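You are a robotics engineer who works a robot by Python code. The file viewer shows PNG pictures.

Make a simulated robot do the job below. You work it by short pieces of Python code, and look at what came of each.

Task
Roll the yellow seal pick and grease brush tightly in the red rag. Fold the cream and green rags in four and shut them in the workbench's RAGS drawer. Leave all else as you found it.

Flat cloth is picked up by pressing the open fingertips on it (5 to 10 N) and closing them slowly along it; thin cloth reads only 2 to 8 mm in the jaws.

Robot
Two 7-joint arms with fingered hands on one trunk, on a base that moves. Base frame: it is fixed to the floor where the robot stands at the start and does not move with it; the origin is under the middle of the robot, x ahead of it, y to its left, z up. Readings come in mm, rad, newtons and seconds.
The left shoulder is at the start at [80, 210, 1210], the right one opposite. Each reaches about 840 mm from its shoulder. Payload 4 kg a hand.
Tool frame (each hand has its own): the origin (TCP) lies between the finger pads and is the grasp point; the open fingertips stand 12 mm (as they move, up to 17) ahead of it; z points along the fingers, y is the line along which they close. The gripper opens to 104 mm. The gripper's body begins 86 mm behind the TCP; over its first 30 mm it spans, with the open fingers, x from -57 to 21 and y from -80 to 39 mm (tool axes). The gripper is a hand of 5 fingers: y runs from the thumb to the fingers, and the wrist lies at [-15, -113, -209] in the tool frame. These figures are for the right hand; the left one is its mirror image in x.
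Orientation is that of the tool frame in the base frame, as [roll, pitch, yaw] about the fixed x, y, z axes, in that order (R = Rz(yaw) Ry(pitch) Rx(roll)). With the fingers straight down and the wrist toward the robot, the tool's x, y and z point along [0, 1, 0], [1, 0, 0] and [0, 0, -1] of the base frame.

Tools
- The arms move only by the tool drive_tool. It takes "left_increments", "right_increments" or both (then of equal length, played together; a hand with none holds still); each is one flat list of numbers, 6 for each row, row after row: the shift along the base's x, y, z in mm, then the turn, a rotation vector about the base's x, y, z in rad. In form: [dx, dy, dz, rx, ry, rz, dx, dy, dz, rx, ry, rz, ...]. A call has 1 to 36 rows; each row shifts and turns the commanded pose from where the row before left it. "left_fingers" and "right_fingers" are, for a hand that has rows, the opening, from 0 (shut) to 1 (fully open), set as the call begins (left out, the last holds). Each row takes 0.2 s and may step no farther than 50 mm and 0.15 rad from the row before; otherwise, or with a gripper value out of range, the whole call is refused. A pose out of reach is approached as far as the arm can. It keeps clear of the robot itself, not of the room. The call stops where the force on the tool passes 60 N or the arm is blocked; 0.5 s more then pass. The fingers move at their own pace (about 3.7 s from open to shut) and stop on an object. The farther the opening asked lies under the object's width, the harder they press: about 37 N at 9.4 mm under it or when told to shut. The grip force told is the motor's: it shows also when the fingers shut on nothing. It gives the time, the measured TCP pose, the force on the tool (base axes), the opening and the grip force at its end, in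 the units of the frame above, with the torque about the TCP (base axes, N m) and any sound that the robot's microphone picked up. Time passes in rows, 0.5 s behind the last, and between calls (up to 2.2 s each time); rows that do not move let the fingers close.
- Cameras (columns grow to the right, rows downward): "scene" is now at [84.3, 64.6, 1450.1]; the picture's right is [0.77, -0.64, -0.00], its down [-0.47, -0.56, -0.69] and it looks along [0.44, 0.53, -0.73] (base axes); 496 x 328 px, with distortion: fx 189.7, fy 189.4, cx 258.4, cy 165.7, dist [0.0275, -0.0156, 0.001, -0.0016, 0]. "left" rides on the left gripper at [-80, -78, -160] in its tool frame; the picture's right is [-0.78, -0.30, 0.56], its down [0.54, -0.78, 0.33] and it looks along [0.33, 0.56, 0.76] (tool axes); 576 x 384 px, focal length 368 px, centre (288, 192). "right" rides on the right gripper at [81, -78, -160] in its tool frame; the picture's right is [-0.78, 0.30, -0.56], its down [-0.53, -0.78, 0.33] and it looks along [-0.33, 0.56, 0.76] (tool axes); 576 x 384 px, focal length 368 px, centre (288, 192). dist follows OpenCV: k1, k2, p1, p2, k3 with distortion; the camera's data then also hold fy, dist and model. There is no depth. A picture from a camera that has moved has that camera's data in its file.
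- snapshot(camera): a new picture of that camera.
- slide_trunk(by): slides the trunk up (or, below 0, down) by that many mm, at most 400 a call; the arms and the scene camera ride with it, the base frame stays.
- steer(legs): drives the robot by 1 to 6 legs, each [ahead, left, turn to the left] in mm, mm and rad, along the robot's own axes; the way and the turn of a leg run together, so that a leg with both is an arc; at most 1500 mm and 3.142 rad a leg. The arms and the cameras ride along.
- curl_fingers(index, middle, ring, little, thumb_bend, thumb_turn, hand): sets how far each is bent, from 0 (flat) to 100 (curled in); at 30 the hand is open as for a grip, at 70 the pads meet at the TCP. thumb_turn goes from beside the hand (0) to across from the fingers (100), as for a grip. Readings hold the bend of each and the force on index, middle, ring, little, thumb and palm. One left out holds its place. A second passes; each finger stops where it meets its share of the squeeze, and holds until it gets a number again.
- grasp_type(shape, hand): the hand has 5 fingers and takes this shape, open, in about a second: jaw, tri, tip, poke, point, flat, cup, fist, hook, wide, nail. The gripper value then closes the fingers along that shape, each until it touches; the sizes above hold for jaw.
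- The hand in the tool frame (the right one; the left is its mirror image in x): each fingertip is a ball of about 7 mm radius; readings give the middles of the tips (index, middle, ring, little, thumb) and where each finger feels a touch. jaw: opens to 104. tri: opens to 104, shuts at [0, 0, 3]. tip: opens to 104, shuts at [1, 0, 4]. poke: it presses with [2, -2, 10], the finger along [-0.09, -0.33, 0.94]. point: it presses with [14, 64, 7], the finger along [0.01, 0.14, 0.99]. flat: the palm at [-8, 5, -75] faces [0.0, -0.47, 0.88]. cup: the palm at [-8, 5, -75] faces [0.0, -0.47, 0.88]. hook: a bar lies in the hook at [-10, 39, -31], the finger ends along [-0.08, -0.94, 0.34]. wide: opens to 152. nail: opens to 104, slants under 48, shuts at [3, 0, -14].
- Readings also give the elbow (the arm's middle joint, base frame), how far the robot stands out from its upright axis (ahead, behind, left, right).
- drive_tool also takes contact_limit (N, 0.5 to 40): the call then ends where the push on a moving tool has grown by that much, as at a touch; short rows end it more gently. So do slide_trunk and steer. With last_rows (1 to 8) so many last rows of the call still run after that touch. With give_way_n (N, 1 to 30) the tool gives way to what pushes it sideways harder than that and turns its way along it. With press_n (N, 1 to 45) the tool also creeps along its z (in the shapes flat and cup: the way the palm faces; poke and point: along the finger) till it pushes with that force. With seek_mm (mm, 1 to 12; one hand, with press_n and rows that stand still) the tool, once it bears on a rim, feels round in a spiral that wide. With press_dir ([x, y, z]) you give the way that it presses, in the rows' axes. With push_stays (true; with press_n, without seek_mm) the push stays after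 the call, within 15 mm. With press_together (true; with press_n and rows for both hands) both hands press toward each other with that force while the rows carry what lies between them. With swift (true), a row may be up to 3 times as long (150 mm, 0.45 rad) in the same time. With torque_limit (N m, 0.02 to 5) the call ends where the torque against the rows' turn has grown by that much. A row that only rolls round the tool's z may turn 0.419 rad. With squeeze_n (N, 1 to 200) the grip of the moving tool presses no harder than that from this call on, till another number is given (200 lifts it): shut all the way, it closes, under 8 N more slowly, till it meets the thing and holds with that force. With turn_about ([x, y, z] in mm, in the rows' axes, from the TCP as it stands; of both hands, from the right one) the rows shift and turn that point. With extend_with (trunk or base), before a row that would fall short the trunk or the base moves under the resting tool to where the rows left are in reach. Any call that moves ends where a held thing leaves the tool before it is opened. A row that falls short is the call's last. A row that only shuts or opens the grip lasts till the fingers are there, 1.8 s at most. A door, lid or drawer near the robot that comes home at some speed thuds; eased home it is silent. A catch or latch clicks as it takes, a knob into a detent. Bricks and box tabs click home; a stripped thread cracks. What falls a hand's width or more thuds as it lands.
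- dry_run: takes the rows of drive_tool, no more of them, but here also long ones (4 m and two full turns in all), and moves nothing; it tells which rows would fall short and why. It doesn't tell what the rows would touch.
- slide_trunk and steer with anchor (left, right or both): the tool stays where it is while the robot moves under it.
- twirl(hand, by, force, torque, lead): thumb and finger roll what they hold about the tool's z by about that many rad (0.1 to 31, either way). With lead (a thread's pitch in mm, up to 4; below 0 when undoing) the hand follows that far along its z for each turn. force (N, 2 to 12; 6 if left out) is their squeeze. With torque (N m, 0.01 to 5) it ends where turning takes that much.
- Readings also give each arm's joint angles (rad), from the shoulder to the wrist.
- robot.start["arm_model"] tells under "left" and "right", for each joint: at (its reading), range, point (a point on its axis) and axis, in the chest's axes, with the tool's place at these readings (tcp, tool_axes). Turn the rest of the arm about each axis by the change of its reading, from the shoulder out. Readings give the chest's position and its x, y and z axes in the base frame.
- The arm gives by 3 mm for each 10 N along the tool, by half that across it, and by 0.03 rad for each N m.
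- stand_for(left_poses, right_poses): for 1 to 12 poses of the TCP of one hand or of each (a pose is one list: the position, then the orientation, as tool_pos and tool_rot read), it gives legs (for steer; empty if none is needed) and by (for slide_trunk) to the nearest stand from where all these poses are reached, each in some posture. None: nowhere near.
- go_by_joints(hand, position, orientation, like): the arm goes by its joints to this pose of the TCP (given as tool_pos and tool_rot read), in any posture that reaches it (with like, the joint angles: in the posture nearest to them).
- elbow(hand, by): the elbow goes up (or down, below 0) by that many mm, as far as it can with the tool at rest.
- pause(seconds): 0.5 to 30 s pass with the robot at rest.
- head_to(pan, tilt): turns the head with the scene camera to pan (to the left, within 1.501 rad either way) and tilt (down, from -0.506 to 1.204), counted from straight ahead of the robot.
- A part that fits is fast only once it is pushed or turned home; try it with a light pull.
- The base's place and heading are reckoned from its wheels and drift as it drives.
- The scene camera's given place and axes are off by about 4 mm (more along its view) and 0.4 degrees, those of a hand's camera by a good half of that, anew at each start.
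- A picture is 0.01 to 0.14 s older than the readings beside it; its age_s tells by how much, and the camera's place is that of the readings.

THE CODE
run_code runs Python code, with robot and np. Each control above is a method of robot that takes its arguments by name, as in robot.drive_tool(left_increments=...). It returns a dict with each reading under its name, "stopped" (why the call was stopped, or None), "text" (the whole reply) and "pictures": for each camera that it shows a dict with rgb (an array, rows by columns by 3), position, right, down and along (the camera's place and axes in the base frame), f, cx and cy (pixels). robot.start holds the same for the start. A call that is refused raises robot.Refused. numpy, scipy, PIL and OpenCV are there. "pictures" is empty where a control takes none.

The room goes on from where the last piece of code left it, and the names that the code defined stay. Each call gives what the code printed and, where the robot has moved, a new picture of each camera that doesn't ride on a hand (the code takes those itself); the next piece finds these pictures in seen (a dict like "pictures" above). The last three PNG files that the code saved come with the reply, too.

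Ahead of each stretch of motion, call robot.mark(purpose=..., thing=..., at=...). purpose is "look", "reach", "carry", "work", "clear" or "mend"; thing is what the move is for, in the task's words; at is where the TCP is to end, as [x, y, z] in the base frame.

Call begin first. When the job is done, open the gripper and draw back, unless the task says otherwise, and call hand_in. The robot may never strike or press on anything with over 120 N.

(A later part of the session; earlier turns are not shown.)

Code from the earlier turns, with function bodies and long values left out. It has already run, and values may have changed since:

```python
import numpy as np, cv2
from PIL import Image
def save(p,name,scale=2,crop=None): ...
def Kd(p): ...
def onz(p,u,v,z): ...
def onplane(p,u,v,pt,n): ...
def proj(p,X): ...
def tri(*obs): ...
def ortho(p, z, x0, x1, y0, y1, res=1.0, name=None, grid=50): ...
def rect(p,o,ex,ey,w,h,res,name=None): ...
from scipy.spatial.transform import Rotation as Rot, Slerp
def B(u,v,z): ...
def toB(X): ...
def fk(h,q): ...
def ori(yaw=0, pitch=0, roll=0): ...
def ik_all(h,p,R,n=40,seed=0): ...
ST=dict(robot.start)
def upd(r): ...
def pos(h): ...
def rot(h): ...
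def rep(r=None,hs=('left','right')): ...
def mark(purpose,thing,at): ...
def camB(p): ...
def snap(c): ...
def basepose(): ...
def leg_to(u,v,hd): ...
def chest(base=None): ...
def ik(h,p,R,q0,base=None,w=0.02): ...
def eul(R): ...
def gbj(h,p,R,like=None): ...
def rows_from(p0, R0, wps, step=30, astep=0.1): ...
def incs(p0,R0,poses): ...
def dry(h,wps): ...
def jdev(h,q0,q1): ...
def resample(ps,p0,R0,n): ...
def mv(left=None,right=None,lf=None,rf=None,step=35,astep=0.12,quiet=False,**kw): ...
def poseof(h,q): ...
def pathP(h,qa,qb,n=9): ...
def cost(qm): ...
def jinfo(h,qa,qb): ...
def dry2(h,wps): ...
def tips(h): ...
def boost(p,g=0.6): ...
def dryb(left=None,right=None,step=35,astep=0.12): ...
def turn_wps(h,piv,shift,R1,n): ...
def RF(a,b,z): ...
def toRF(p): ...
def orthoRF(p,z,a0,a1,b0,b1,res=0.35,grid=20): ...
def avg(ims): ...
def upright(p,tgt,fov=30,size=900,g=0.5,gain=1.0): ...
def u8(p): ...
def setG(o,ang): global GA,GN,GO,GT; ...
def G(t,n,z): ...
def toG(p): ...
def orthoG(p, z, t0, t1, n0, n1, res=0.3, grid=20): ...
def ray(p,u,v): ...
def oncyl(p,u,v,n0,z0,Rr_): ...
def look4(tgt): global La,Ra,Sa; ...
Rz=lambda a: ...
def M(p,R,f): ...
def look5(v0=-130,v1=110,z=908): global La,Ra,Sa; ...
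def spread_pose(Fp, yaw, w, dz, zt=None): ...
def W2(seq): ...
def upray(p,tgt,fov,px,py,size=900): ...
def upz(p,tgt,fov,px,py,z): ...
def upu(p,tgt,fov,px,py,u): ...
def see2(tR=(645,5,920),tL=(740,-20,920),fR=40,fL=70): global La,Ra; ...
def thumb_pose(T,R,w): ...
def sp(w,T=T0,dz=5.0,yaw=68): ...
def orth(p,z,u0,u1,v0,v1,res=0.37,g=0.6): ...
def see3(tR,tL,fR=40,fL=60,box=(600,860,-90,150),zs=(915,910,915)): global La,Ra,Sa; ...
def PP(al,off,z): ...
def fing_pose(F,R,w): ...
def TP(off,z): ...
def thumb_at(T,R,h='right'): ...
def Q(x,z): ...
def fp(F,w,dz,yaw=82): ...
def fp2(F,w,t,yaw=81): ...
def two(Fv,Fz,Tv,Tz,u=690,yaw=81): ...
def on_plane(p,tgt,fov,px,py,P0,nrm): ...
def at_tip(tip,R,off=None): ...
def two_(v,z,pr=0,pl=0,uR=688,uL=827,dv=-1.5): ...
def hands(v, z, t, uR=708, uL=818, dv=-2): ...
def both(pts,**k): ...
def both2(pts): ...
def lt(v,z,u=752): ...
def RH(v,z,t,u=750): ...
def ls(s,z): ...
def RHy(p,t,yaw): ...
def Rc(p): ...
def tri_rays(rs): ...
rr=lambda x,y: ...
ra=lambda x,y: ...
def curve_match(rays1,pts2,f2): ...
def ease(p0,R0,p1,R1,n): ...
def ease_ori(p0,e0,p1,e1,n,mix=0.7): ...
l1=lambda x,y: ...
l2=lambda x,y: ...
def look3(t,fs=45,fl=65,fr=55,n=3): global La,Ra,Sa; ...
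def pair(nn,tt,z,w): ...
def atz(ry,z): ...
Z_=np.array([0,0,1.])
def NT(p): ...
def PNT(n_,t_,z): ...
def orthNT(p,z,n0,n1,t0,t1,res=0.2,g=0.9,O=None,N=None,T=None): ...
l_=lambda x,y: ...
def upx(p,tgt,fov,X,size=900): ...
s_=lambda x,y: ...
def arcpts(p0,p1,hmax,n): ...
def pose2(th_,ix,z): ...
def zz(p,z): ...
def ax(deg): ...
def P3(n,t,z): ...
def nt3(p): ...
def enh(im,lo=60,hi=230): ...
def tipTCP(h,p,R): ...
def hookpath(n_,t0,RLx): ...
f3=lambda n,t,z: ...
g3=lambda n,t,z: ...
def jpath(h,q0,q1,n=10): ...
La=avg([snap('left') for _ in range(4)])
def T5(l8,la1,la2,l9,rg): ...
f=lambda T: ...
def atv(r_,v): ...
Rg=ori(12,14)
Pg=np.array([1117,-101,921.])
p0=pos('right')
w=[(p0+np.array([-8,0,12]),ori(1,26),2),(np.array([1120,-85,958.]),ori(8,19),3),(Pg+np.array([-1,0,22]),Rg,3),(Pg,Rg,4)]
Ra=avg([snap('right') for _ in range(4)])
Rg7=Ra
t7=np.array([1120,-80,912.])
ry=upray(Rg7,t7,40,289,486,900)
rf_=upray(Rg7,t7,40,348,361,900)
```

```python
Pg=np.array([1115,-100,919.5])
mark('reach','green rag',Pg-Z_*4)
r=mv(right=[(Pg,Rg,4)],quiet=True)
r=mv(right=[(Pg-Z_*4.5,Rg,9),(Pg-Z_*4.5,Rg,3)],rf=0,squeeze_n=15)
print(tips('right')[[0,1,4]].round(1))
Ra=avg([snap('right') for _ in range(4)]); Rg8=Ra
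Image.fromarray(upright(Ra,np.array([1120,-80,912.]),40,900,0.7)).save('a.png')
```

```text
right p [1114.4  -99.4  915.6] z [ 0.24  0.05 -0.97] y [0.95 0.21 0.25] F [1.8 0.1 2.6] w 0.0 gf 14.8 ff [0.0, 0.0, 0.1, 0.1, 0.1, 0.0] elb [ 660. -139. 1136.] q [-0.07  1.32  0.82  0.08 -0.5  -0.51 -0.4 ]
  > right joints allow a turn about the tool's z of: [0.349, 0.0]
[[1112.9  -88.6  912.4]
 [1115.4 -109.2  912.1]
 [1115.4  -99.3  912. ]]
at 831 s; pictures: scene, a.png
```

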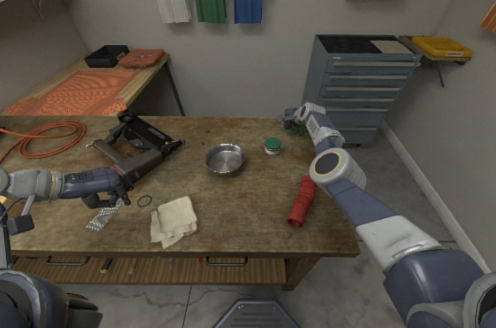

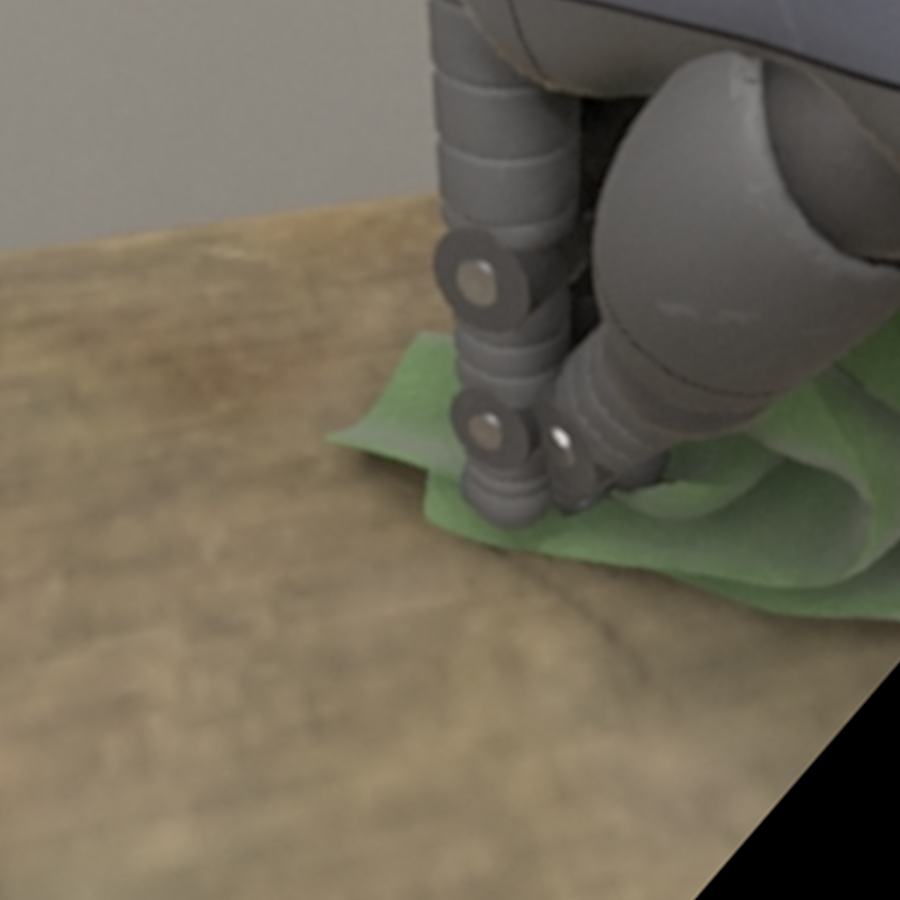

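```python
ry=upray(Rg8,t7,40,326,438,900); rf_=upray(Rg8,t7,40,416,332,900)
for z in (908,911,914,917,920,923,926): print(z,atz(ry,z).round(1),atz(rf_,z).round(1),round(np.linalg.norm(atz(ry,z)-atz(rf_,912)),1))
print(tri_rays([ry,upray(Rg7,t7,40,289,486,900)]))
c,C=chest(); q0=np.array(ST['right_joint angles'])
for du,dz,hd in ((0,0,0),(0,-60,0),(0,-100,0),(0,0,8),(0,0,12),(0,-60,8)):
  for e in ((12,3),(0,5)):
    q,i=ik('right',[1115,-98,914],ori(*e),q0,base=(c[0]-4+du,c[1]-2,c[2]+dz,hd)); print(du,dz,hd,e,q.round(2),i)
print(ST['stands out'],ST['trunk travel left (down, up)'])
```

```text
908 [1131.7  -61.9  908. ] [1154.6  -82.8  908. ] 27.1
911 [1128.6  -61.5  911. ] [1151.  -82.  911.] 29.3
914 [1125.5  -61.2  914. ] [1147.5  -81.2  914. ] 31.9
917 [1122.5  -60.8  917. ] [1143.9  -80.4  917. ] 34.7
920 [1119.4  -60.5  920. ] [1140.4  -79.6  920. ] 37.9
923 [1116.3  -60.1  923. ] [1136.8  -78.8  923. ] 41.3
926 [1113.3  -59.7  926. ] [1133.3  -78.   926. ] 44.9
(array([1080.8,  -52.8,  959.5]), [3.3, 3.3])
0 0 0 (12, 3) [-0.08  1.35  0.74  0.03 -0.59 -0.56 -0.23] {'err': 9.0, 'rerr': 0.138, 'marg': 0.0, 'elb': array([ 663., -140., 1143.]), 'wr': array([ 960., -137., 1101.])}
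0 0 0 (0, 5) [-0.11  1.35  0.61  0.03 -0.73 -0.55  0.17] {'err': 6.6, 'rerr': 0.098, 'marg': 0.0, 'elb': array([ 661., -132., 1141.]), 'wr': array([ 958., -115., 1100.])}
0 -60 0 (12, 3) [-0.08  1.46  0.73  0.03 -0.59 -0.7  -0.21] {'err': 5.8, 'rerr': 0.103, 'marg': 0.0, 'elb': array([ 670., -140., 1115.]), 'wr': array([ 970., -138., 1104.])}
0 -60 0 (0, 5) [-0.11  1.46  0.62  0.03 -0.72 -0.7   0.15] {'err': 3.5, 'rerr': 0.062, 'marg': 0.0, 'elb': array([ 668., -131., 1113.]), 'wr': array([ 968., -115., 1104.])}
0 -100 0 (12, 3) [-0.08  1.53  0.73  0.03 -0.6  -0.77 -0.2 ] {'err': 4.9, 'rerr': 0.094, 'marg': 0.0, 'elb': array([ 672., -140., 1095.]), 'wr': array([ 973., -138., 1105.])}
0 -100 0 (0, 5) [-0.11  1.53  0.62  0.03 -0.71 -0.78  0.13] {'err': 2.8, 'rerr': 0.052, 'marg': 0.0, 'elb': array([ 671., -131., 1093.]), 'wr': array([ 971., -114., 1105.])}
0 0 8 (12, 3) [ 0.08  1.38  0.75  0.03 -0.57 -0.71 -0.27] {'err': 0.8, 'rerr': 0.014, 'marg': 0.0, 'elb': array([ 694., -134., 1151.]), 'wr': array([ 993., -138., 1116.])}
0 0 8 (0, 5) [-0.02  1.3   0.71  0.22 -0.7  -0.73  0.03] {'err': 0.0, 'rerr': 0.0, 'marg': 0.18, 'elb': array([ 683., -106., 1128.]), 'wr': array([ 984., -113., 1113.])}
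0 0 12 (12, 3) [ 0.08  1.29  0.82  0.28 -0.54 -0.82 -0.38] {'err': 0.0, 'rerr': 0.0, 'marg': 0.24, 'elb': array([ 698., -103., 1128.]), 'wr': array([ 996., -138., 1117.])}
0 0 12 (0, 5) [-0.02  1.23  0.8   0.42 -0.68 -0.8  -0.1 ] {'err': 0.0, 'rerr': 0.0, 'marg': 0.39, 'elb': array([ 685.,  -78., 1109.]), 'wr': array([ 984., -113., 1113.])}
0 -60 8 (12, 3) [ 0.04  1.43  0.77  0.16 -0.58 -0.88 -0.29] {'err': 0.0, 'rerr': 0.001, 'marg': 0.13, 'elb': array([ 696., -120., 1108.]), 'wr': array([ 996., -138., 1117.])}
0 -60 8 (0, 5) [-0.06  1.36  0.74  0.35 -0.7  -0.88 -0.04] {'err': 0.0, 'rerr': 0.0, 'marg': 0.31, 'elb': array([ 685.,  -91., 1084.]), 'wr': array([ 984., -113., 1113.])}
[860.0, 270.0, 520.0, 280.0] [-597.0, 243.0]
at 831 s; pictures: none, as the robot has not moved
```

```python
Rg=ori(0,22)
mark('mend','green rag',np.array([1122,-152,938.]))
p0=pos('right')
w=[(p0+np.array([-2,0,8]),ori(12,15),2),(p0+np.array([-12,0,45]),ori(8,19),4),(np.array([1095,-150,990.]),Rg,5)]
dryb(right=w)
r=mv(right=w,rf=62/104)
print(tips('right')[[0,1,4]].round(1))
Ra=avg([snap('right') for _ in range(4)]); Rg9=Ra
t9=np.array([1125,-140,925.])
Image.fromarray(upright(Ra,t9,45,900,0.7)).save('a.png')
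```

```text
11 ['every row is in reach']
right p [1095.6 -150.4  988.7] z [ 0.37 -0.   -0.93] y [ 0.93 -0.01  0.37] F [-0.3 -1.  -0.3] w 62.4 gf 0.1 ff [0.0, 0.0, 0.0, 0.0, 0.0, 0.0] elb [ 627.  -76. 1094.] q [-0.32  1.17  0.9   0.77 -0.48 -0.7  -0.4 ]
  > right joints allow a turn about the tool's z of: [1.047, -0.873]
[[1132.5 -140.6  999.3]
 [1132.6 -159.4  999.3]
 [1060.9 -149.6  971.9]]
at 835 s; pictures: scene, a.png
```

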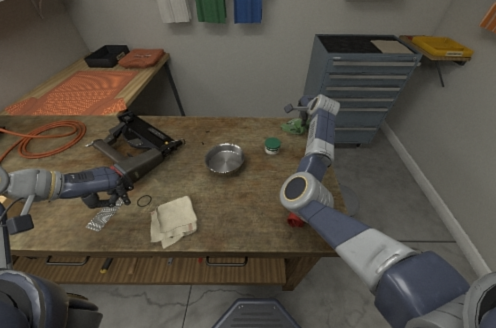

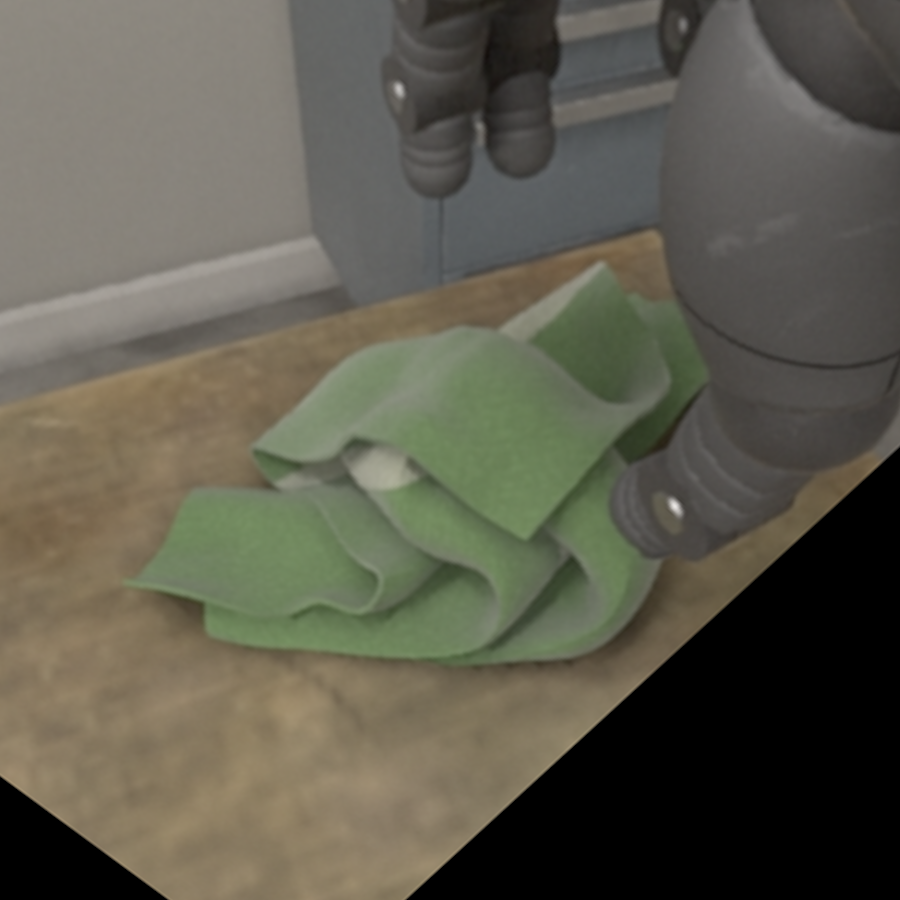

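```python
Rg=ori(0,17); Pg=np.array([1119,-143,928.])
w=[(Pg+np.array([-4,0,35]),ori(0,19),3),(Pg,Rg,5)]
dryb(right=w)
mark('reach','green rag',Pg)
r=mv(right=w,rf=72/104)
print(tips('right')[[0,1,4]].round(1))
Ra=avg([snap('right') for _ in range(3)])
Image.fromarray(upright(Ra,t9,50,900,0.7)).save('a.png')
```

```text
8 ['every row is in reach']
right p [1119.1 -142.5  927.9] z [ 0.3   0.   -0.95] y [0.95 0.   0.3 ] F [-0.9  1.4  1.5] w 72.4 gf 0.2 ff [0.0, 0.0, 0.1, 0.1, 0.1, 0.0] elb [ 648. -118. 1112.] q [-0.15  1.24  0.84  0.33 -0.64 -0.52 -0.18]
  > right joints allow a turn about the tool's z of: [0.0, -0.349]
[[1160.8 -133.7  936.8]
 [1161.5 -151.7  937.4]
 [1077.1 -142.6  912.1]]
at 837 s; pictures: scene, a.png
```

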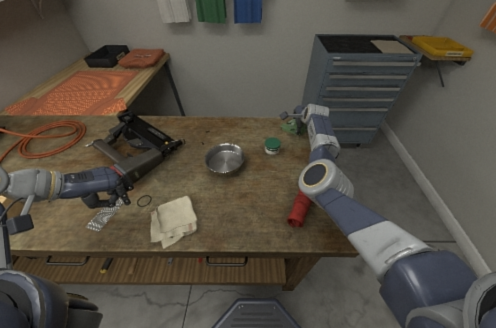

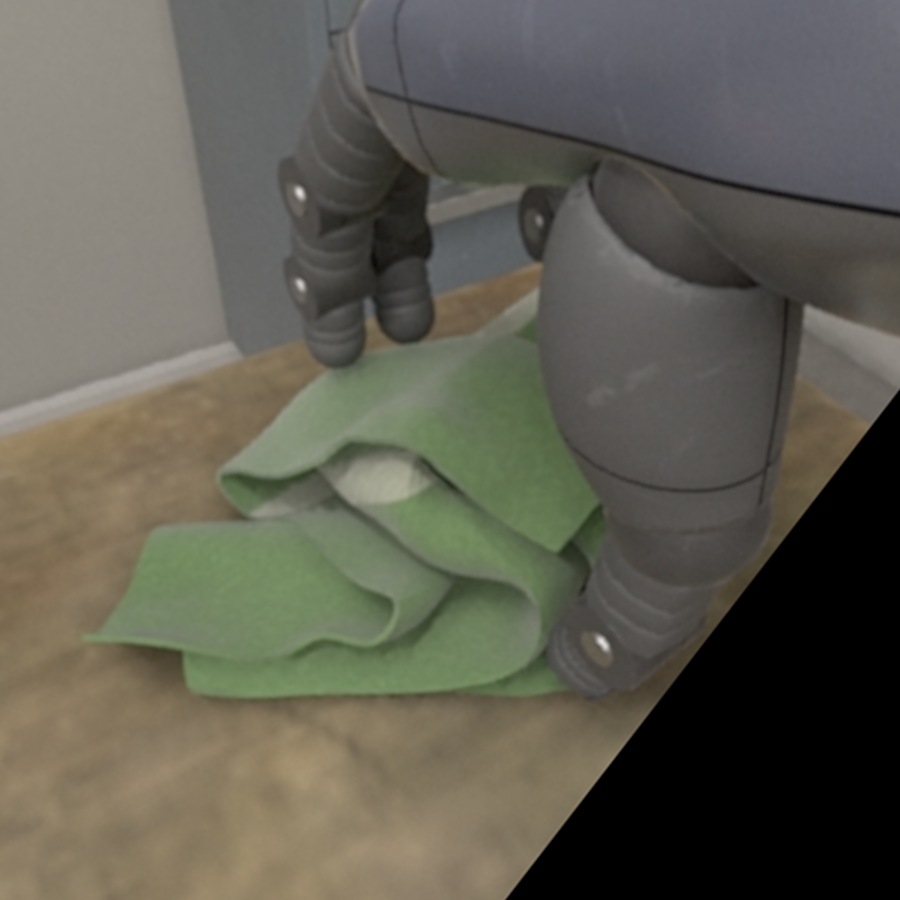

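```python
r=mv(right=[(Pg-Z_*4,Rg,5),(Pg-Z_*9,Rg,6),(Pg-Z_*9,Rg,4)],rf=0,squeeze_n=15)
print(tips('right')[[0,1,4]].round(1))
Ra=avg([snap('right') for _ in range(3)])
Image.fromarray(upright(Ra,t9,50,900,0.7)).save('a.png')
```

```text
right p [1118.2 -141.9  921.5] z [ 0.29  0.   -0.96] y [ 0.96 -0.    0.29] F [0.3 0.1 4.8] w 0.0 gf 15.0 ff [0.2, 0.1, 0.1, 0.0, 0.0, 0.0] elb [ 648. -120. 1112.] q [-0.14  1.24  0.84  0.3  -0.65 -0.51 -0.17]
  > right joints allow a turn about the tool's z of: [0.0, -0.349]
[[1124.  -133.1  917.2]
 [1122.7 -156.4  918.7]
 [1105.1 -143.   913.4]]
at 841 s; pictures: scene, a.png
```

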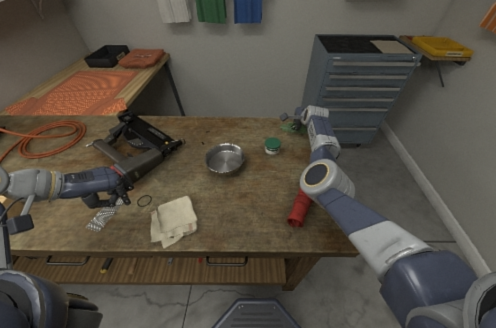

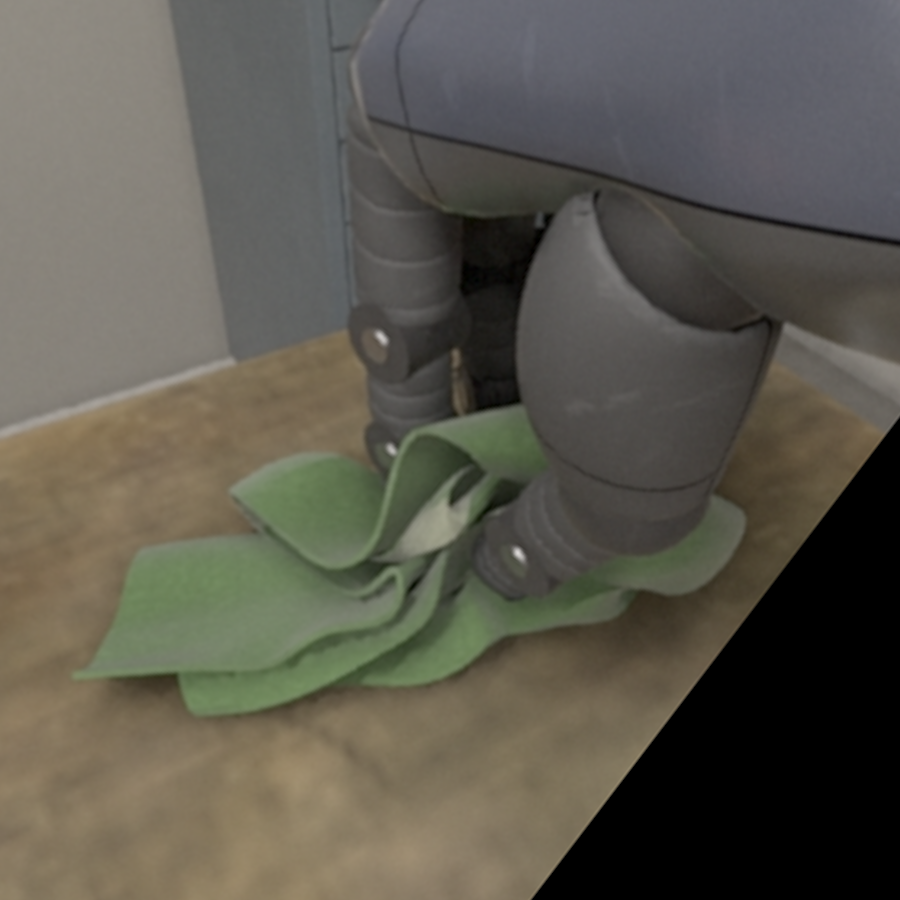

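```python
mark('carry','green rag',pos('right')+Z_*130)
r=upd(robot.slide_trunk(by=130)); rep(r)
Ra=avg([snap('right') for _ in range(3)]); Sa=avg([snap('scene') for _ in range(4)])
Image.fromarray(upright(Ra,pos('right')-Z_*25,65,900,0.7)).save('a.png')
Image.fromarray(upright(Sa,pos('right')-Z_*45,25,900,0.9,1.3)).save('b.png')
```

```text
left p [ 665.5  385.8 1138.1] z [ 0.09 -0.11 -0.99] y [ 0.64 -0.76  0.14] F [-1.1  1.9  0.2] w 0.0 gf 0.1 ff [0.0, 0.1, 0.0, 0.0, 0.0, 0.1] elb [ 351.  461. 1144.] q [ 1.6   0.84 -0.96  1.84  1.56 -1.74 -0.83]
right p [1118.6 -142.8 1048.2] z [ 0.29  0.   -0.96] y [ 0.96 -0.    0.29] F [ 0.5 -1.3  1.7] w 0.0 gf 15.1 ff [0.1, 0.1, 0.1, 0.0, 0.1, 0.1] elb [ 649. -122. 1243.] q [-0.14  1.24  0.85  0.29 -0.66 -0.5  -0.17]
at 843 s; pictures: scene, a.png, b.png
```

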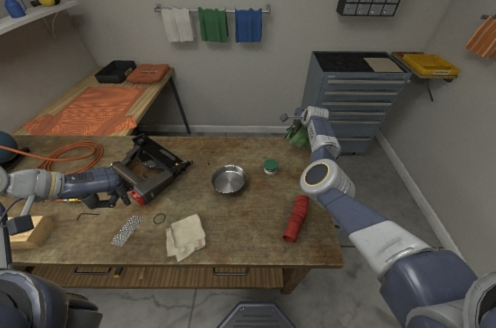

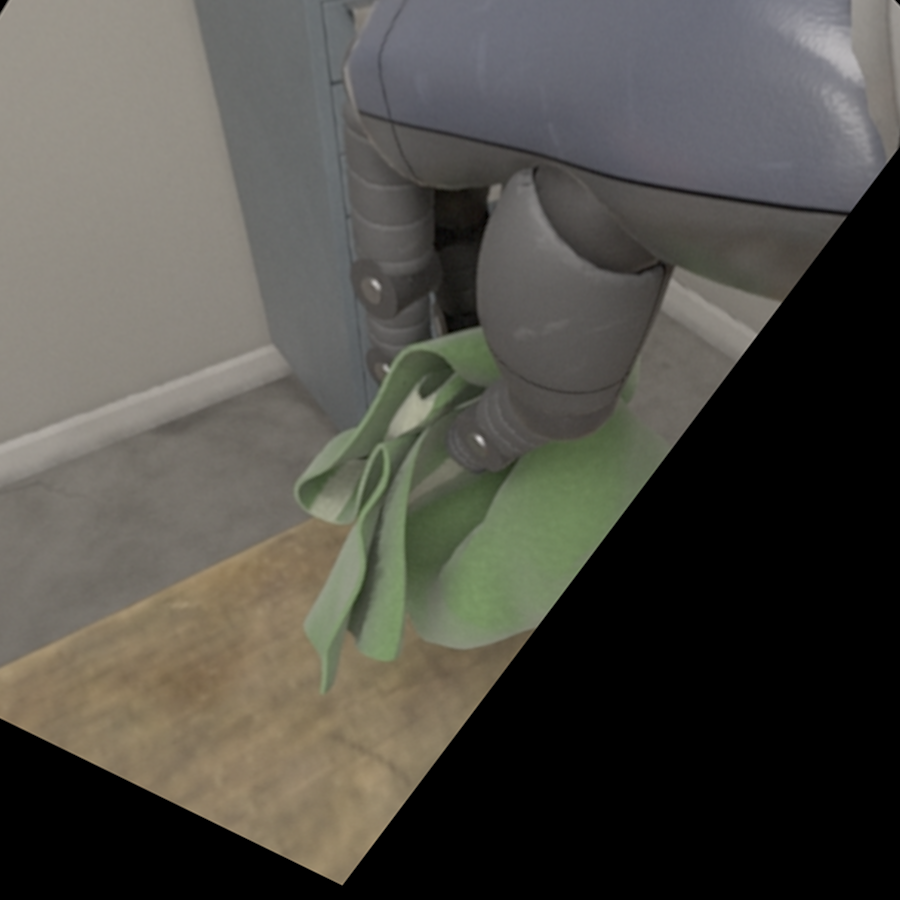

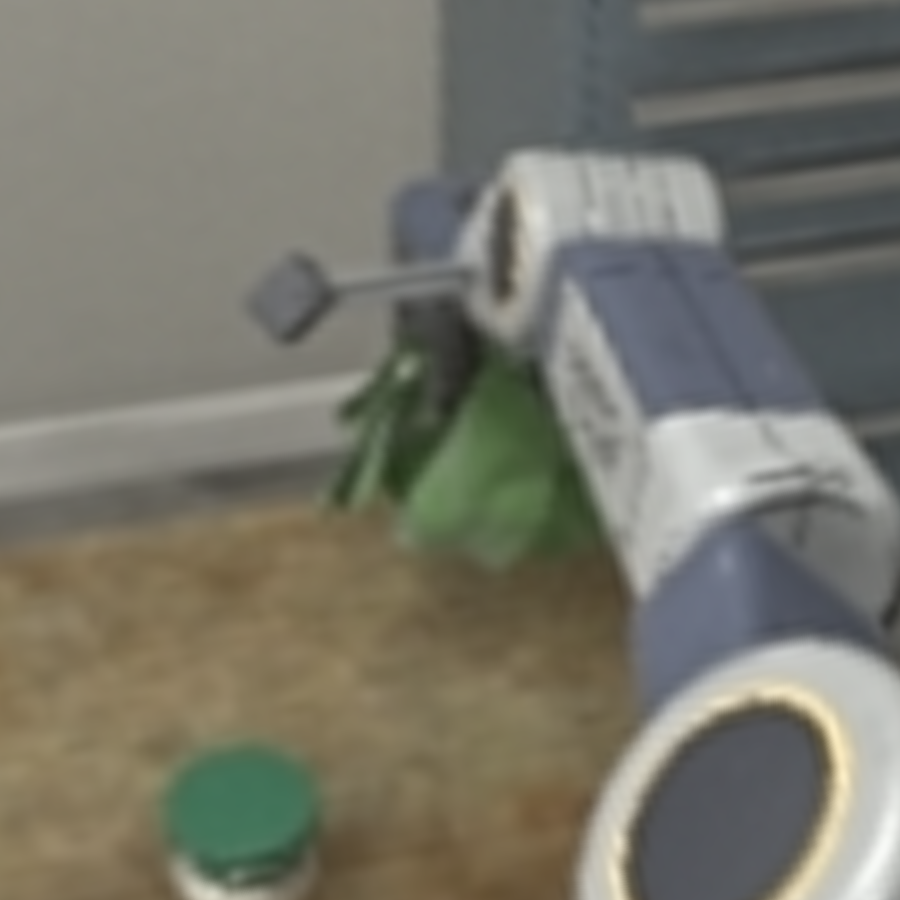

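```python
upd(robot.grasp_type(shape='tri',hand='left'))
pr0=pos('right'); pl0=pos('left')
PRh=np.array([800,-30,1200.]); eR=(10,15,25)
PLh=np.array([770,190,1115.]); eL=(-10,5,-70)
n=14
wr=ease_ori(pr0,(0,17,0),PRh,eR,n)
wr=[(p+Z_*40*np.sin(np.pi*(k+1)/n),R,1) for k,(p,R,_) in enumerate(wr)]
wl=ease_ori(pl0,(-50,8,0),PLh,eL,n)
dryb(left=wl,right=wr)
```

```text
14 ['every row is in reach']
at 844 s; pictures: scene
```

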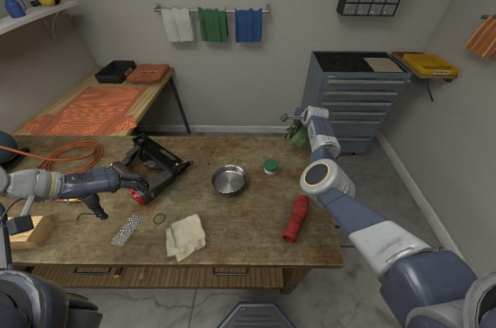

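```python
mark('carry','green rag',PRh)
r=mv(left=wl,right=wr,lf=0.35)
tG=PRh+np.array([0,30,-55.])
look3(tG,fs=35,fl=50,fr=70)
```

```text
left p [ 770.4  190.3 1114.8] z [-0.08 -0.94 -0.34] y [ 1.   -0.09  0.03] F [-0.3  1.  -0.4] w 36.2 gf 0.2 ff [0.0, 0.1, 0.1, 0.1, 0.1, 0.1] elb [ 392.  355. 1073.] q [ 1.26  0.42 -1.01  1.63  1.56 -1.27  0.14]
right p [ 798.9  -29.7 1200.9] z [ 0.18  0.44 -0.88] y [0.97 0.06 0.23] F [ 0.6 -0.9 -0.1] w 0.0 gf 15.4 ff [0.0, 0.0, 0.0, 0.0, 0.0, 0.0] elb [ 489.   40. 1177.] q [-1.    0.98  1.14  2.05 -0.22 -1.68 -0.39]
  > left joints allow a turn about the tool's z of: [1.745, -2.967]
  > right joints allow a turn about the tool's z of: [2.618, -3.665]
at 848 s; pictures: scene, a.png, b.png, c.png
```

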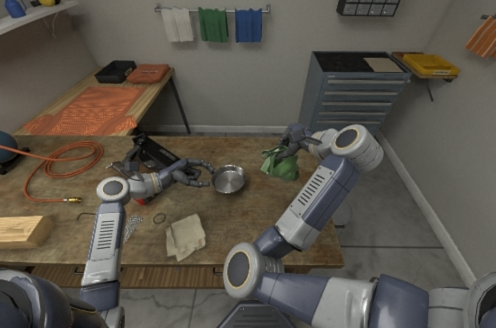

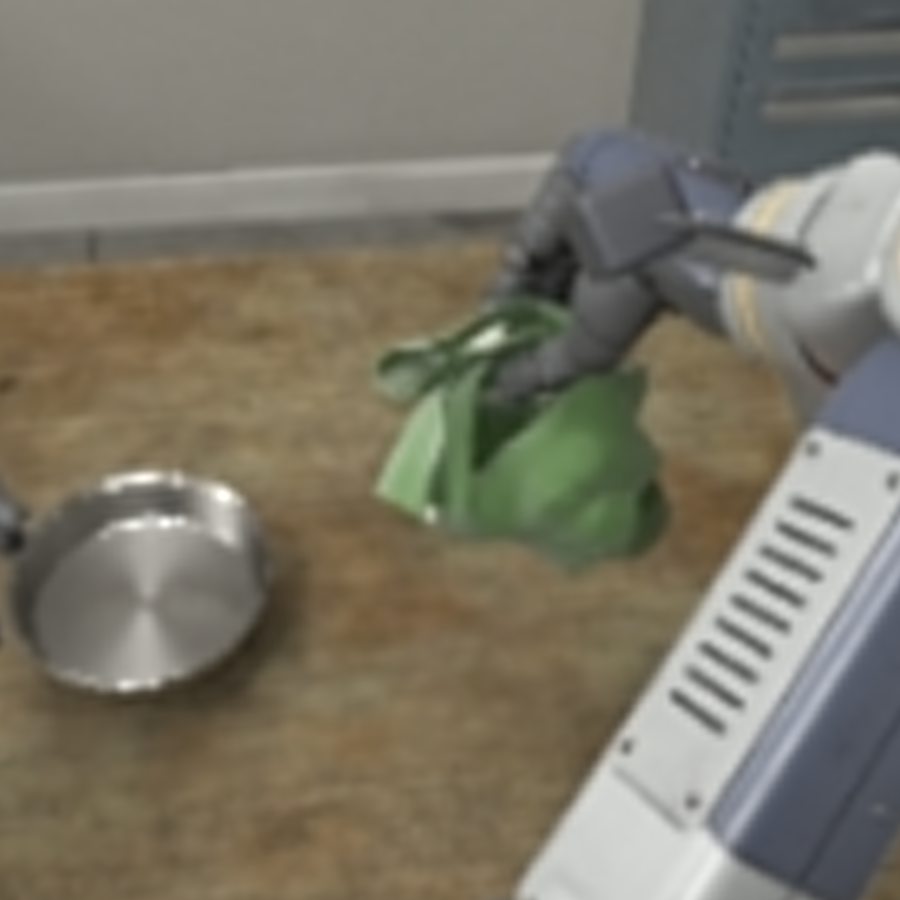

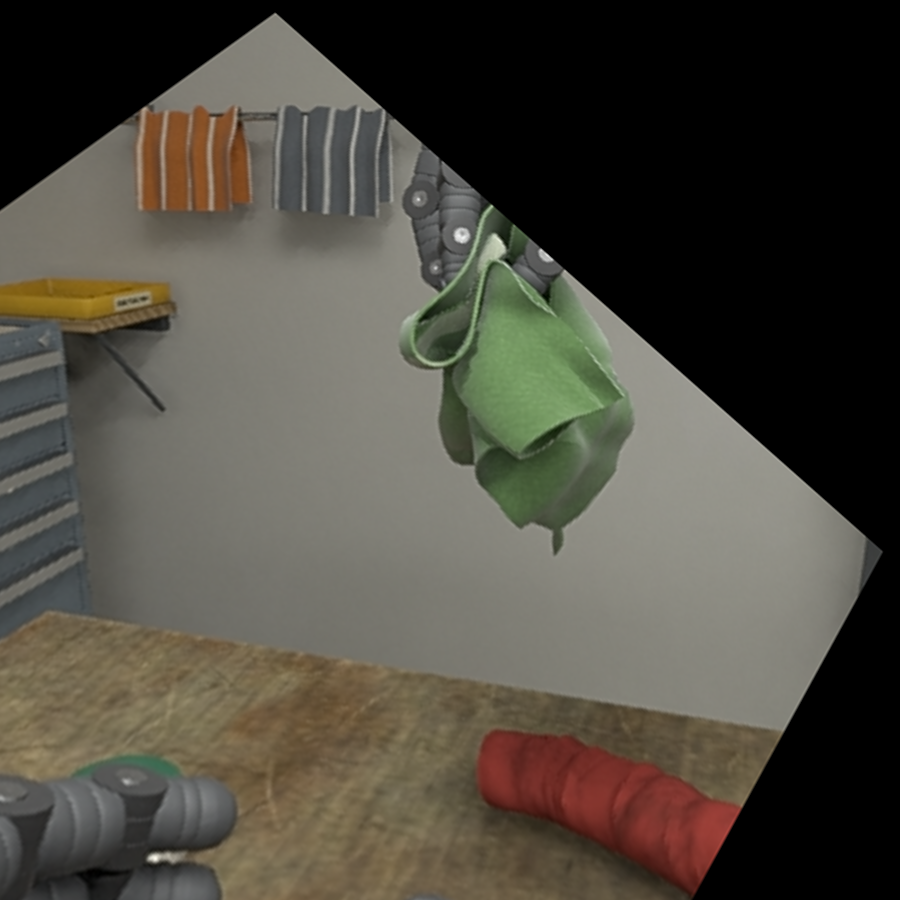

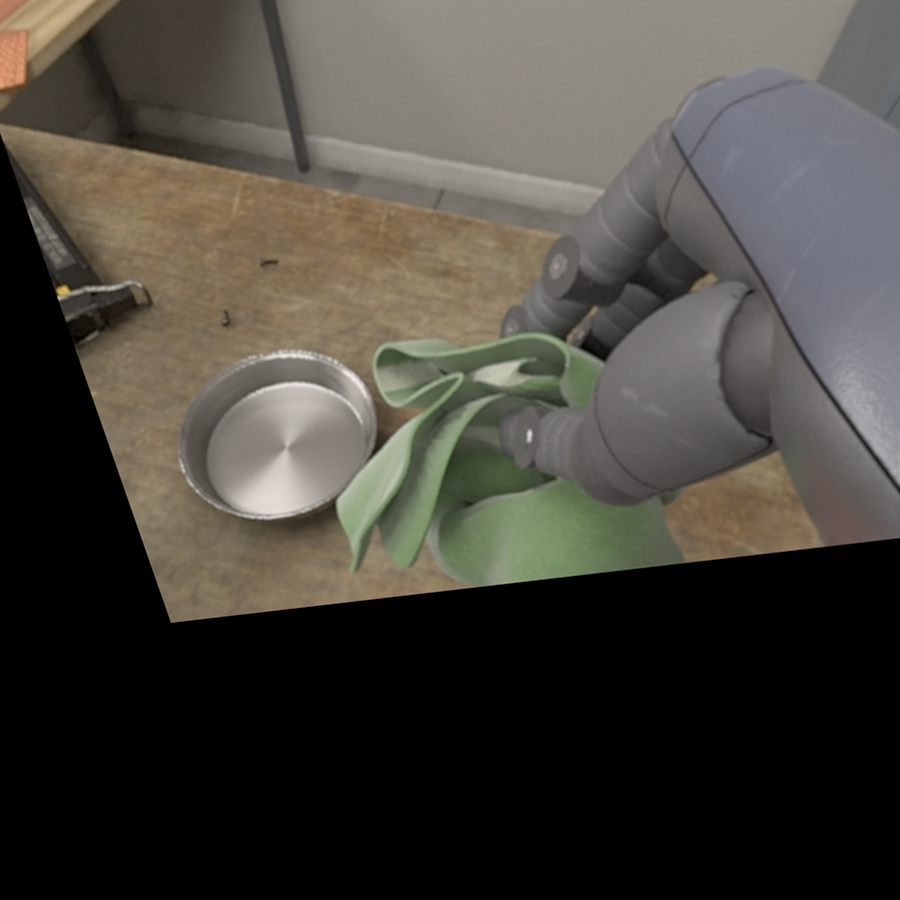

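```python
def T2(l,r_,fl=50,fr=70,t=None):
    t=tG if t is None else t
    return tri_rays([upray(La,t,fl,*l,900),upray(Ra,t,fr,*r_,900)])
A_=T2((625,397),(355,570)); F_=T2((522,455),(338,503)); E_=T2((500,263),(458,375)); Lw=T2((633,422),(408,566)); E2=T2((560,320),(412,445))
print(A_,F_,E_,Lw,E2)
a=A_[0]; e1=(F_[0]-a); e2=(E2[0]-a); print(np.linalg.norm(e1),np.linalg.norm(e2)); e1/=np.linalg.norm(e1); e2/=np.linalg.norm(e2)
b_=(e1+e2)/np.linalg.norm(e1+e2); n_=np.cross(e1,e2); n_/=np.linalg.norm(n_); print(e1.round(2),e2.round(2),np.degrees(np.arccos(e1@e2)),'bis',b_.round(2),'n',n_.round(2))
Image.fromarray(upright(La,a,22,900,0.9)).save('a.png'); Image.fromarray(upright(Ra,a+np.array([10,0,15]),35,900,0.7)).save('b.png')
```

```text
(array([ 736.9,   11.6, 1171.6]), [0.2, 0.2]) (array([ 765. ,   30.3, 1154.2]), [1.3, 1.3]) (array([ 784.8,   -6.7, 1212.1]), [1.2, 1.2]) (array([ 740.3,   -2. , 1161.5]), [5.3, 5.3]) (array([ 764.7,    1.8, 1196.3]), [4.5, 4.5])
37.974465104856925 38.45737900585538
[ 0.74  0.49 -0.46] [ 0.72 -0.25  0.64] 83.38870557976337 bis [0.98 0.16 0.12] n [ 0.2  -0.81 -0.55]
at 848 s; pictures: a.png, b.png
```

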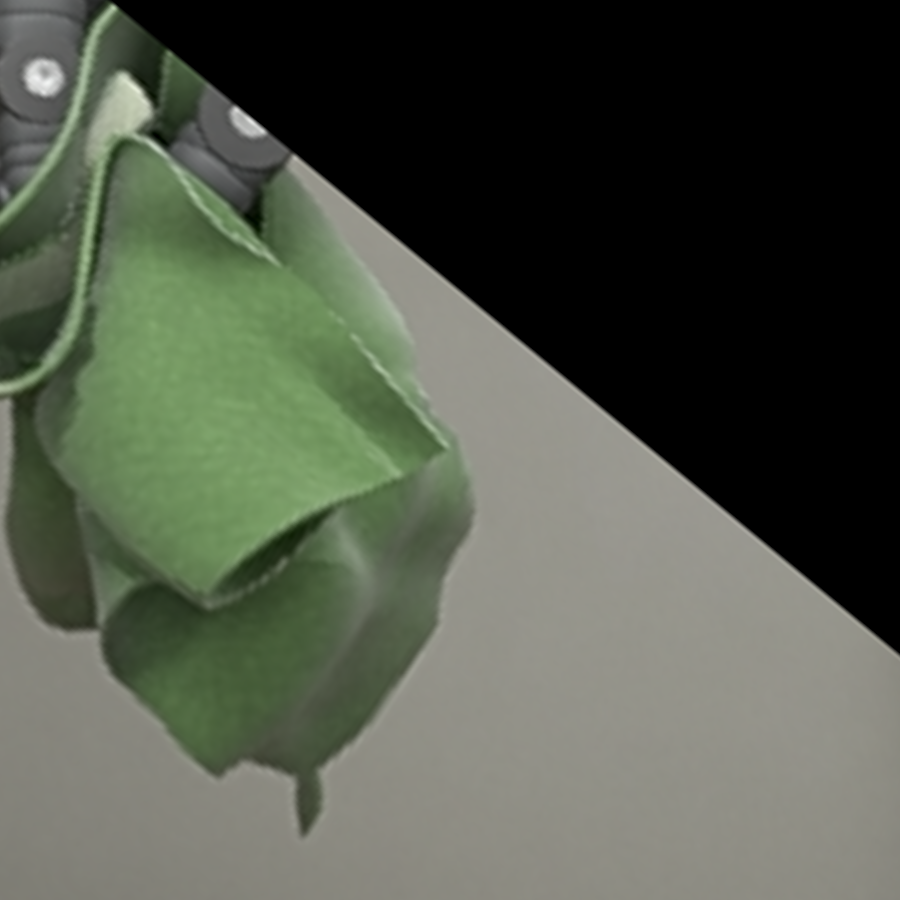

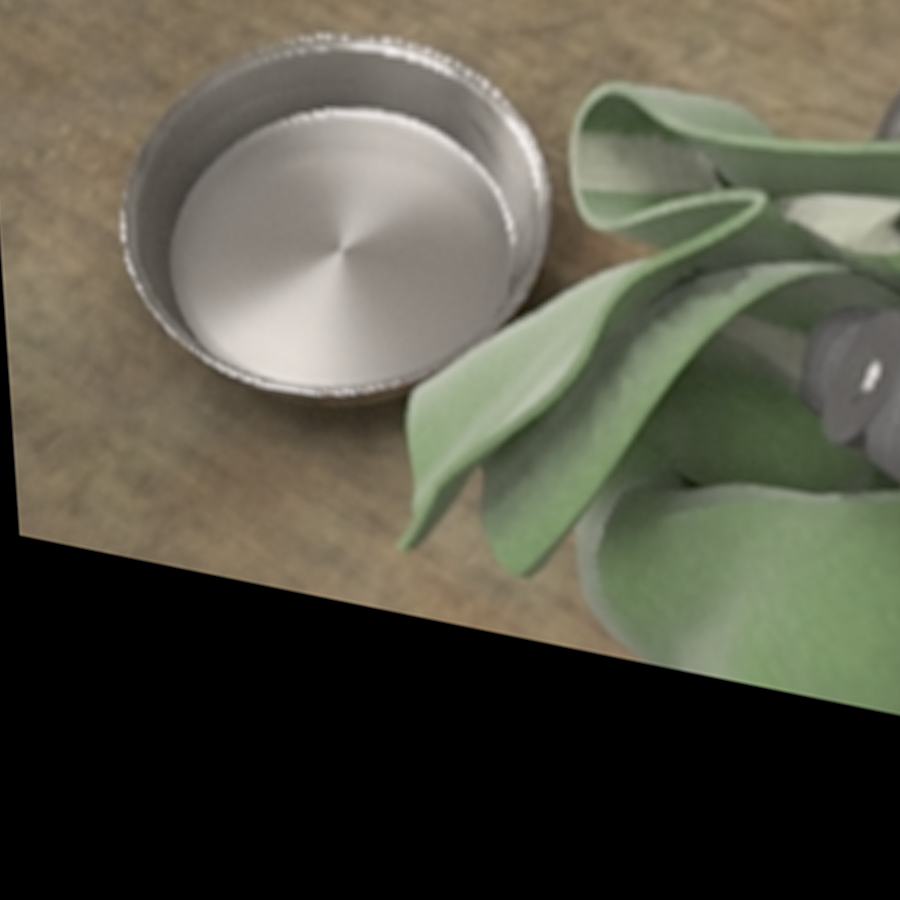

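```python
Rr0=rot('right'); pr0=pos('right'); qr=np.array(ST['right_joint angles']); ql=np.array(ST['left_joint angles'])
nn=-n_; nn=nn-b_*(nn@b_); nn/=np.linalg.norm(nn)
def Rz(d): return Rot.from_euler('z',d,degrees=True).as_matrix()
def frame(y,z):
    z=z/np.linalg.norm(z); y=y-z*(y@z); y/=np.linalg.norm(y); return np.column_stack([np.cross(y,z),y,z])
for psi in (-50,-65,-80):
  for P in ([830,-10,1200],[860,0,1180],[860,-50,1180]):
    Q=Rz(psi); Rr=Q@Rr0; q,i=ik('right',P,Rr,qr)
    Aq=np.array(P)+Q@(a-pr0); out=[]
    for ip in (0,25):
        bz=Rot.from_rotvec(nn*np.radians(ip)).apply(b_)
        RLq=frame(Q@nn,Q@bz); PLq=Aq+Q@b_*15; q2,i2=ik('left',PLq,RLq,ql)
        out.append((ip,RLq[:,2].round(2),i2['err'],i2['marg'],i2['wr'],i2['elb']))
    print(psi,P,q.round(2),i['err'],i['marg'],i['wr'],i['elb']); [print('    ',o) for o in out]
```

```text
-50 [830, -10, 1200] [-1.22  0.84  0.78  1.79 -1.15 -1.38  0.87] 0.0 0.62 [ 649.   29. 1351.] [ 434.   30. 1141.]
     (0, array([ 0.75, -0.65,  0.12]), 0.0, 0.32, array([ 626.,  119., 1072.]), array([ 351.,   25., 1147.]))
     (25, array([ 0.87, -0.44, -0.24]), 0.0, 0.62, array([ 597.,   78., 1148.]), array([ 302.,  105., 1095.]))
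-50 [860, 0, 1180] [-1.17  0.85  0.79  1.67 -1.13 -1.31  0.94] 0.0 0.7 [ 679.   39. 1331.] [ 446.   28. 1142.]
     (0, array([ 0.75, -0.65,  0.12]), 0.0, 1.14, array([ 656.,  129., 1052.]), array([ 409.,  300., 1059.]))
     (25, array([ 0.87, -0.44, -0.24]), 0.0, 0.48, array([ 627.,   88., 1128.]), array([ 332.,  121., 1081.]))
-50 [860, -50, 1180] [-1.15  0.84  0.9   1.78 -1.05 -1.25  0.77] 0.0 0.72 [ 679.  -11. 1331.] [ 448.   27. 1143.]
     (0, array([ 0.75, -0.65,  0.12]), 0.0, 1.19, array([ 656.,   79., 1052.]), array([ 442.,  289., 1062.]))
     (25, array([ 0.87, -0.44, -0.24]), 0.0, 0.99, array([ 627.,   39., 1128.]), array([ 449.,  271., 1062.]))
-65 [830, -10, 1200] [-1.15  0.86  0.63  1.62 -1.35 -1.55  1.18] 0.0 0.46 [ 666.   75. 1351.] [ 452.   28. 1145.]
     (0, array([ 0.56, -0.82,  0.12]), 0.1, 0.0, array([ 667.,  168., 1072.]), array([ 377.,  243., 1051.]))
     (25, array([ 0.72, -0.65, -0.24]), 0.0, 0.77, array([ 628.,  136., 1148.]), array([ 385.,  287., 1055.]))
-65 [860, 0, 1180] [-1.09  0.87  0.63  1.49 -1.32 -1.49  1.27] 0.0 0.52 [ 696.   85. 1331.] [ 466.   25. 1147.]
     (0, array([ 0.56, -0.82,  0.12]), 0.0, 0.0, array([ 697.,  177., 1052.]), array([ 403.,  243., 1053.]))
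     (25, array([ 0.72, -0.65, -0.24]), 0.0, 0.9, array([ 658.,  146., 1128.]), array([ 406.,  294., 1057.]))
-65 [860, -50, 1180] [-1.08  0.84  0.71  1.62 -1.27 -1.42  1.13] 0.0 0.58 [ 696.   35. 1331.] [ 464.   18. 1140.]
     (0, array([ 0.56, -0.82,  0.12]), 0.0, 1.22, array([ 697.,  127., 1052.]), array([ 474.,  327., 1081.]))
     (25, array([ 0.72, -0.65, -0.24]), 0.0, 0.97, array([ 658.,   96., 1128.]), array([ 438.,  289., 1062.]))
-80 [830, -10, 1200] [-1.1   0.95  0.57  1.41 -1.5  -1.71  1.44] 0.0 0.3 [ 693.  114. 1351.] [ 472.   37. 1163.]
     (0, array([ 0.33, -0.94,  0.12]), 0.0, 0.31, array([ 718.,  203., 1072.]), array([ 425.,  269., 1057.]))
     (25, array([ 0.53, -0.81, -0.24]), 0.0, 0.87, array([ 673.,  183., 1148.]), array([ 405.,  285., 1056.]))
-80 [860, 0, 1180] [-1.02  0.96  0.55  1.26 -1.45 -1.67  1.54] 0.0 0.33 [ 723.  124. 1331.] [ 489.   31. 1167.]
     (0, array([ 0.33, -0.94,  0.12]), 0.0, 0.3, array([ 748.,  213., 1052.]), array([ 452.,  264., 1062.]))
     (25, array([ 0.53, -0.81, -0.24]), 0.0, 1.01, array([ 702.,  193., 1128.]), array([ 429.,  300., 1062.]))
-80 [860, -50, 1180] [-1.    0.9   0.6   1.42 -1.43 -1.61  1.42] 0.0 0.4 [ 723.   74. 1331.] [ 487.   20. 1153.]
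     (0, array([ 0.33, -0.94,  0.12]), 0.0, 0.24, array([ 748.,  163., 1052.]), array([ 458.,  242., 1063.]))
     (25, array([ 0.53, -0.81, -0.24]), 0.0, 1.06, array([ 703.,  143., 1128.]), array([ 439.,  270., 1059.]))
at 848 s; pictures: none, as the robot has not moved
```

```python
def slerp_path(p0,R0,p1,R1,n,mix=0.7):
    rv=Rot.from_matrix(R1@R0.T).as_rotvec(); out=[]
    for k in range(1,n+1):
        x=k/n; s=(1-mix)*x+mix*(x*x*(3-2*x)); out.append((np.array(p0)+(np.array(p1)-np.array(p0))*s,Rot.from_rotvec(rv*s).as_matrix()@R0,1))
    return out
Q=Rz(-60); P=np.array([860,-40,1180.]); Rr=Q@Rr0
Aq=P+Q@(a-pr0); bq=Q@b_; nq=Q@nn
RLq=frame(nq,Rot.from_rotvec(nq*np.radians(8)).apply(bq)); PLq=Aq-bq*50+nq*6
n=14
wr=slerp_path(pr0,Rr0,P,Rr,n); wl=slerp_path(pos('left'),rot('left'),PLq,RLq,n)
dryb(left=wl,right=wr); print(Aq,PLq)
```

```text
14 ['every row is in reach']
[ 864.747   34.388 1150.7  ] [ 836.986   76.305 1147.826]
at 848 s; pictures: scene
```

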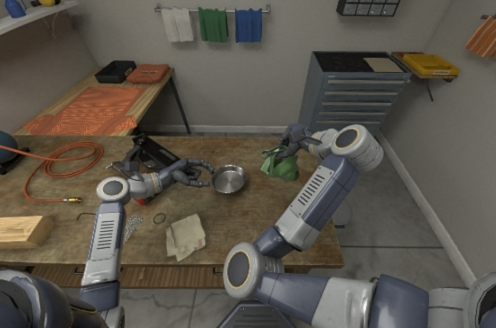

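```python
mark('reach','green rag',Aq+bq*15)
r=mv(left=wl,right=wr,lf=0.3)
tG=Aq.copy()
look3(tG,fs=25,fl=45,fr=45)
print(tips('left')[[0,1,4]].round(1))
```

```text
left p [ 837.1   76.3 1148.4] z [ 0.69 -0.72  0.01] y [0.6  0.58 0.55] F [1.  2.5 1.8] w 29.0 gf 0.1 ff [0.1, 0.0, 0.0, 0.0, 0.1, 0.1] elb [ 335.  103. 1090.] q [ 1.43 -0.48 -1.23  1.61  1.95 -0.63 -1.26]
right p [ 860.2  -40.6 1179.7] z [ 0.48  0.06 -0.87] y [ 0.54 -0.81  0.24] F [-1.4  0.1  0. ] w 0.0 gf 15.6 ff [0.0, 0.0, 0.0, 0.0, 0.1, 0.0] elb [ 426.   68. 1184.] q [-1.29  1.01  1.07  1.67 -1.4  -1.15  0.99]
  > left joints allow a turn about the tool's z of: [0.0, -0.349]
  > right joints allow a turn about the tool's z of: [2.269, -5.061]
[[ 849.8   83.1 1168.1]
 [ 857.9   89.8 1153.6]
 [ 824.8   60.3 1135. ]]
at 852 s; pictures: scene, a.png, b.png, c.png
```

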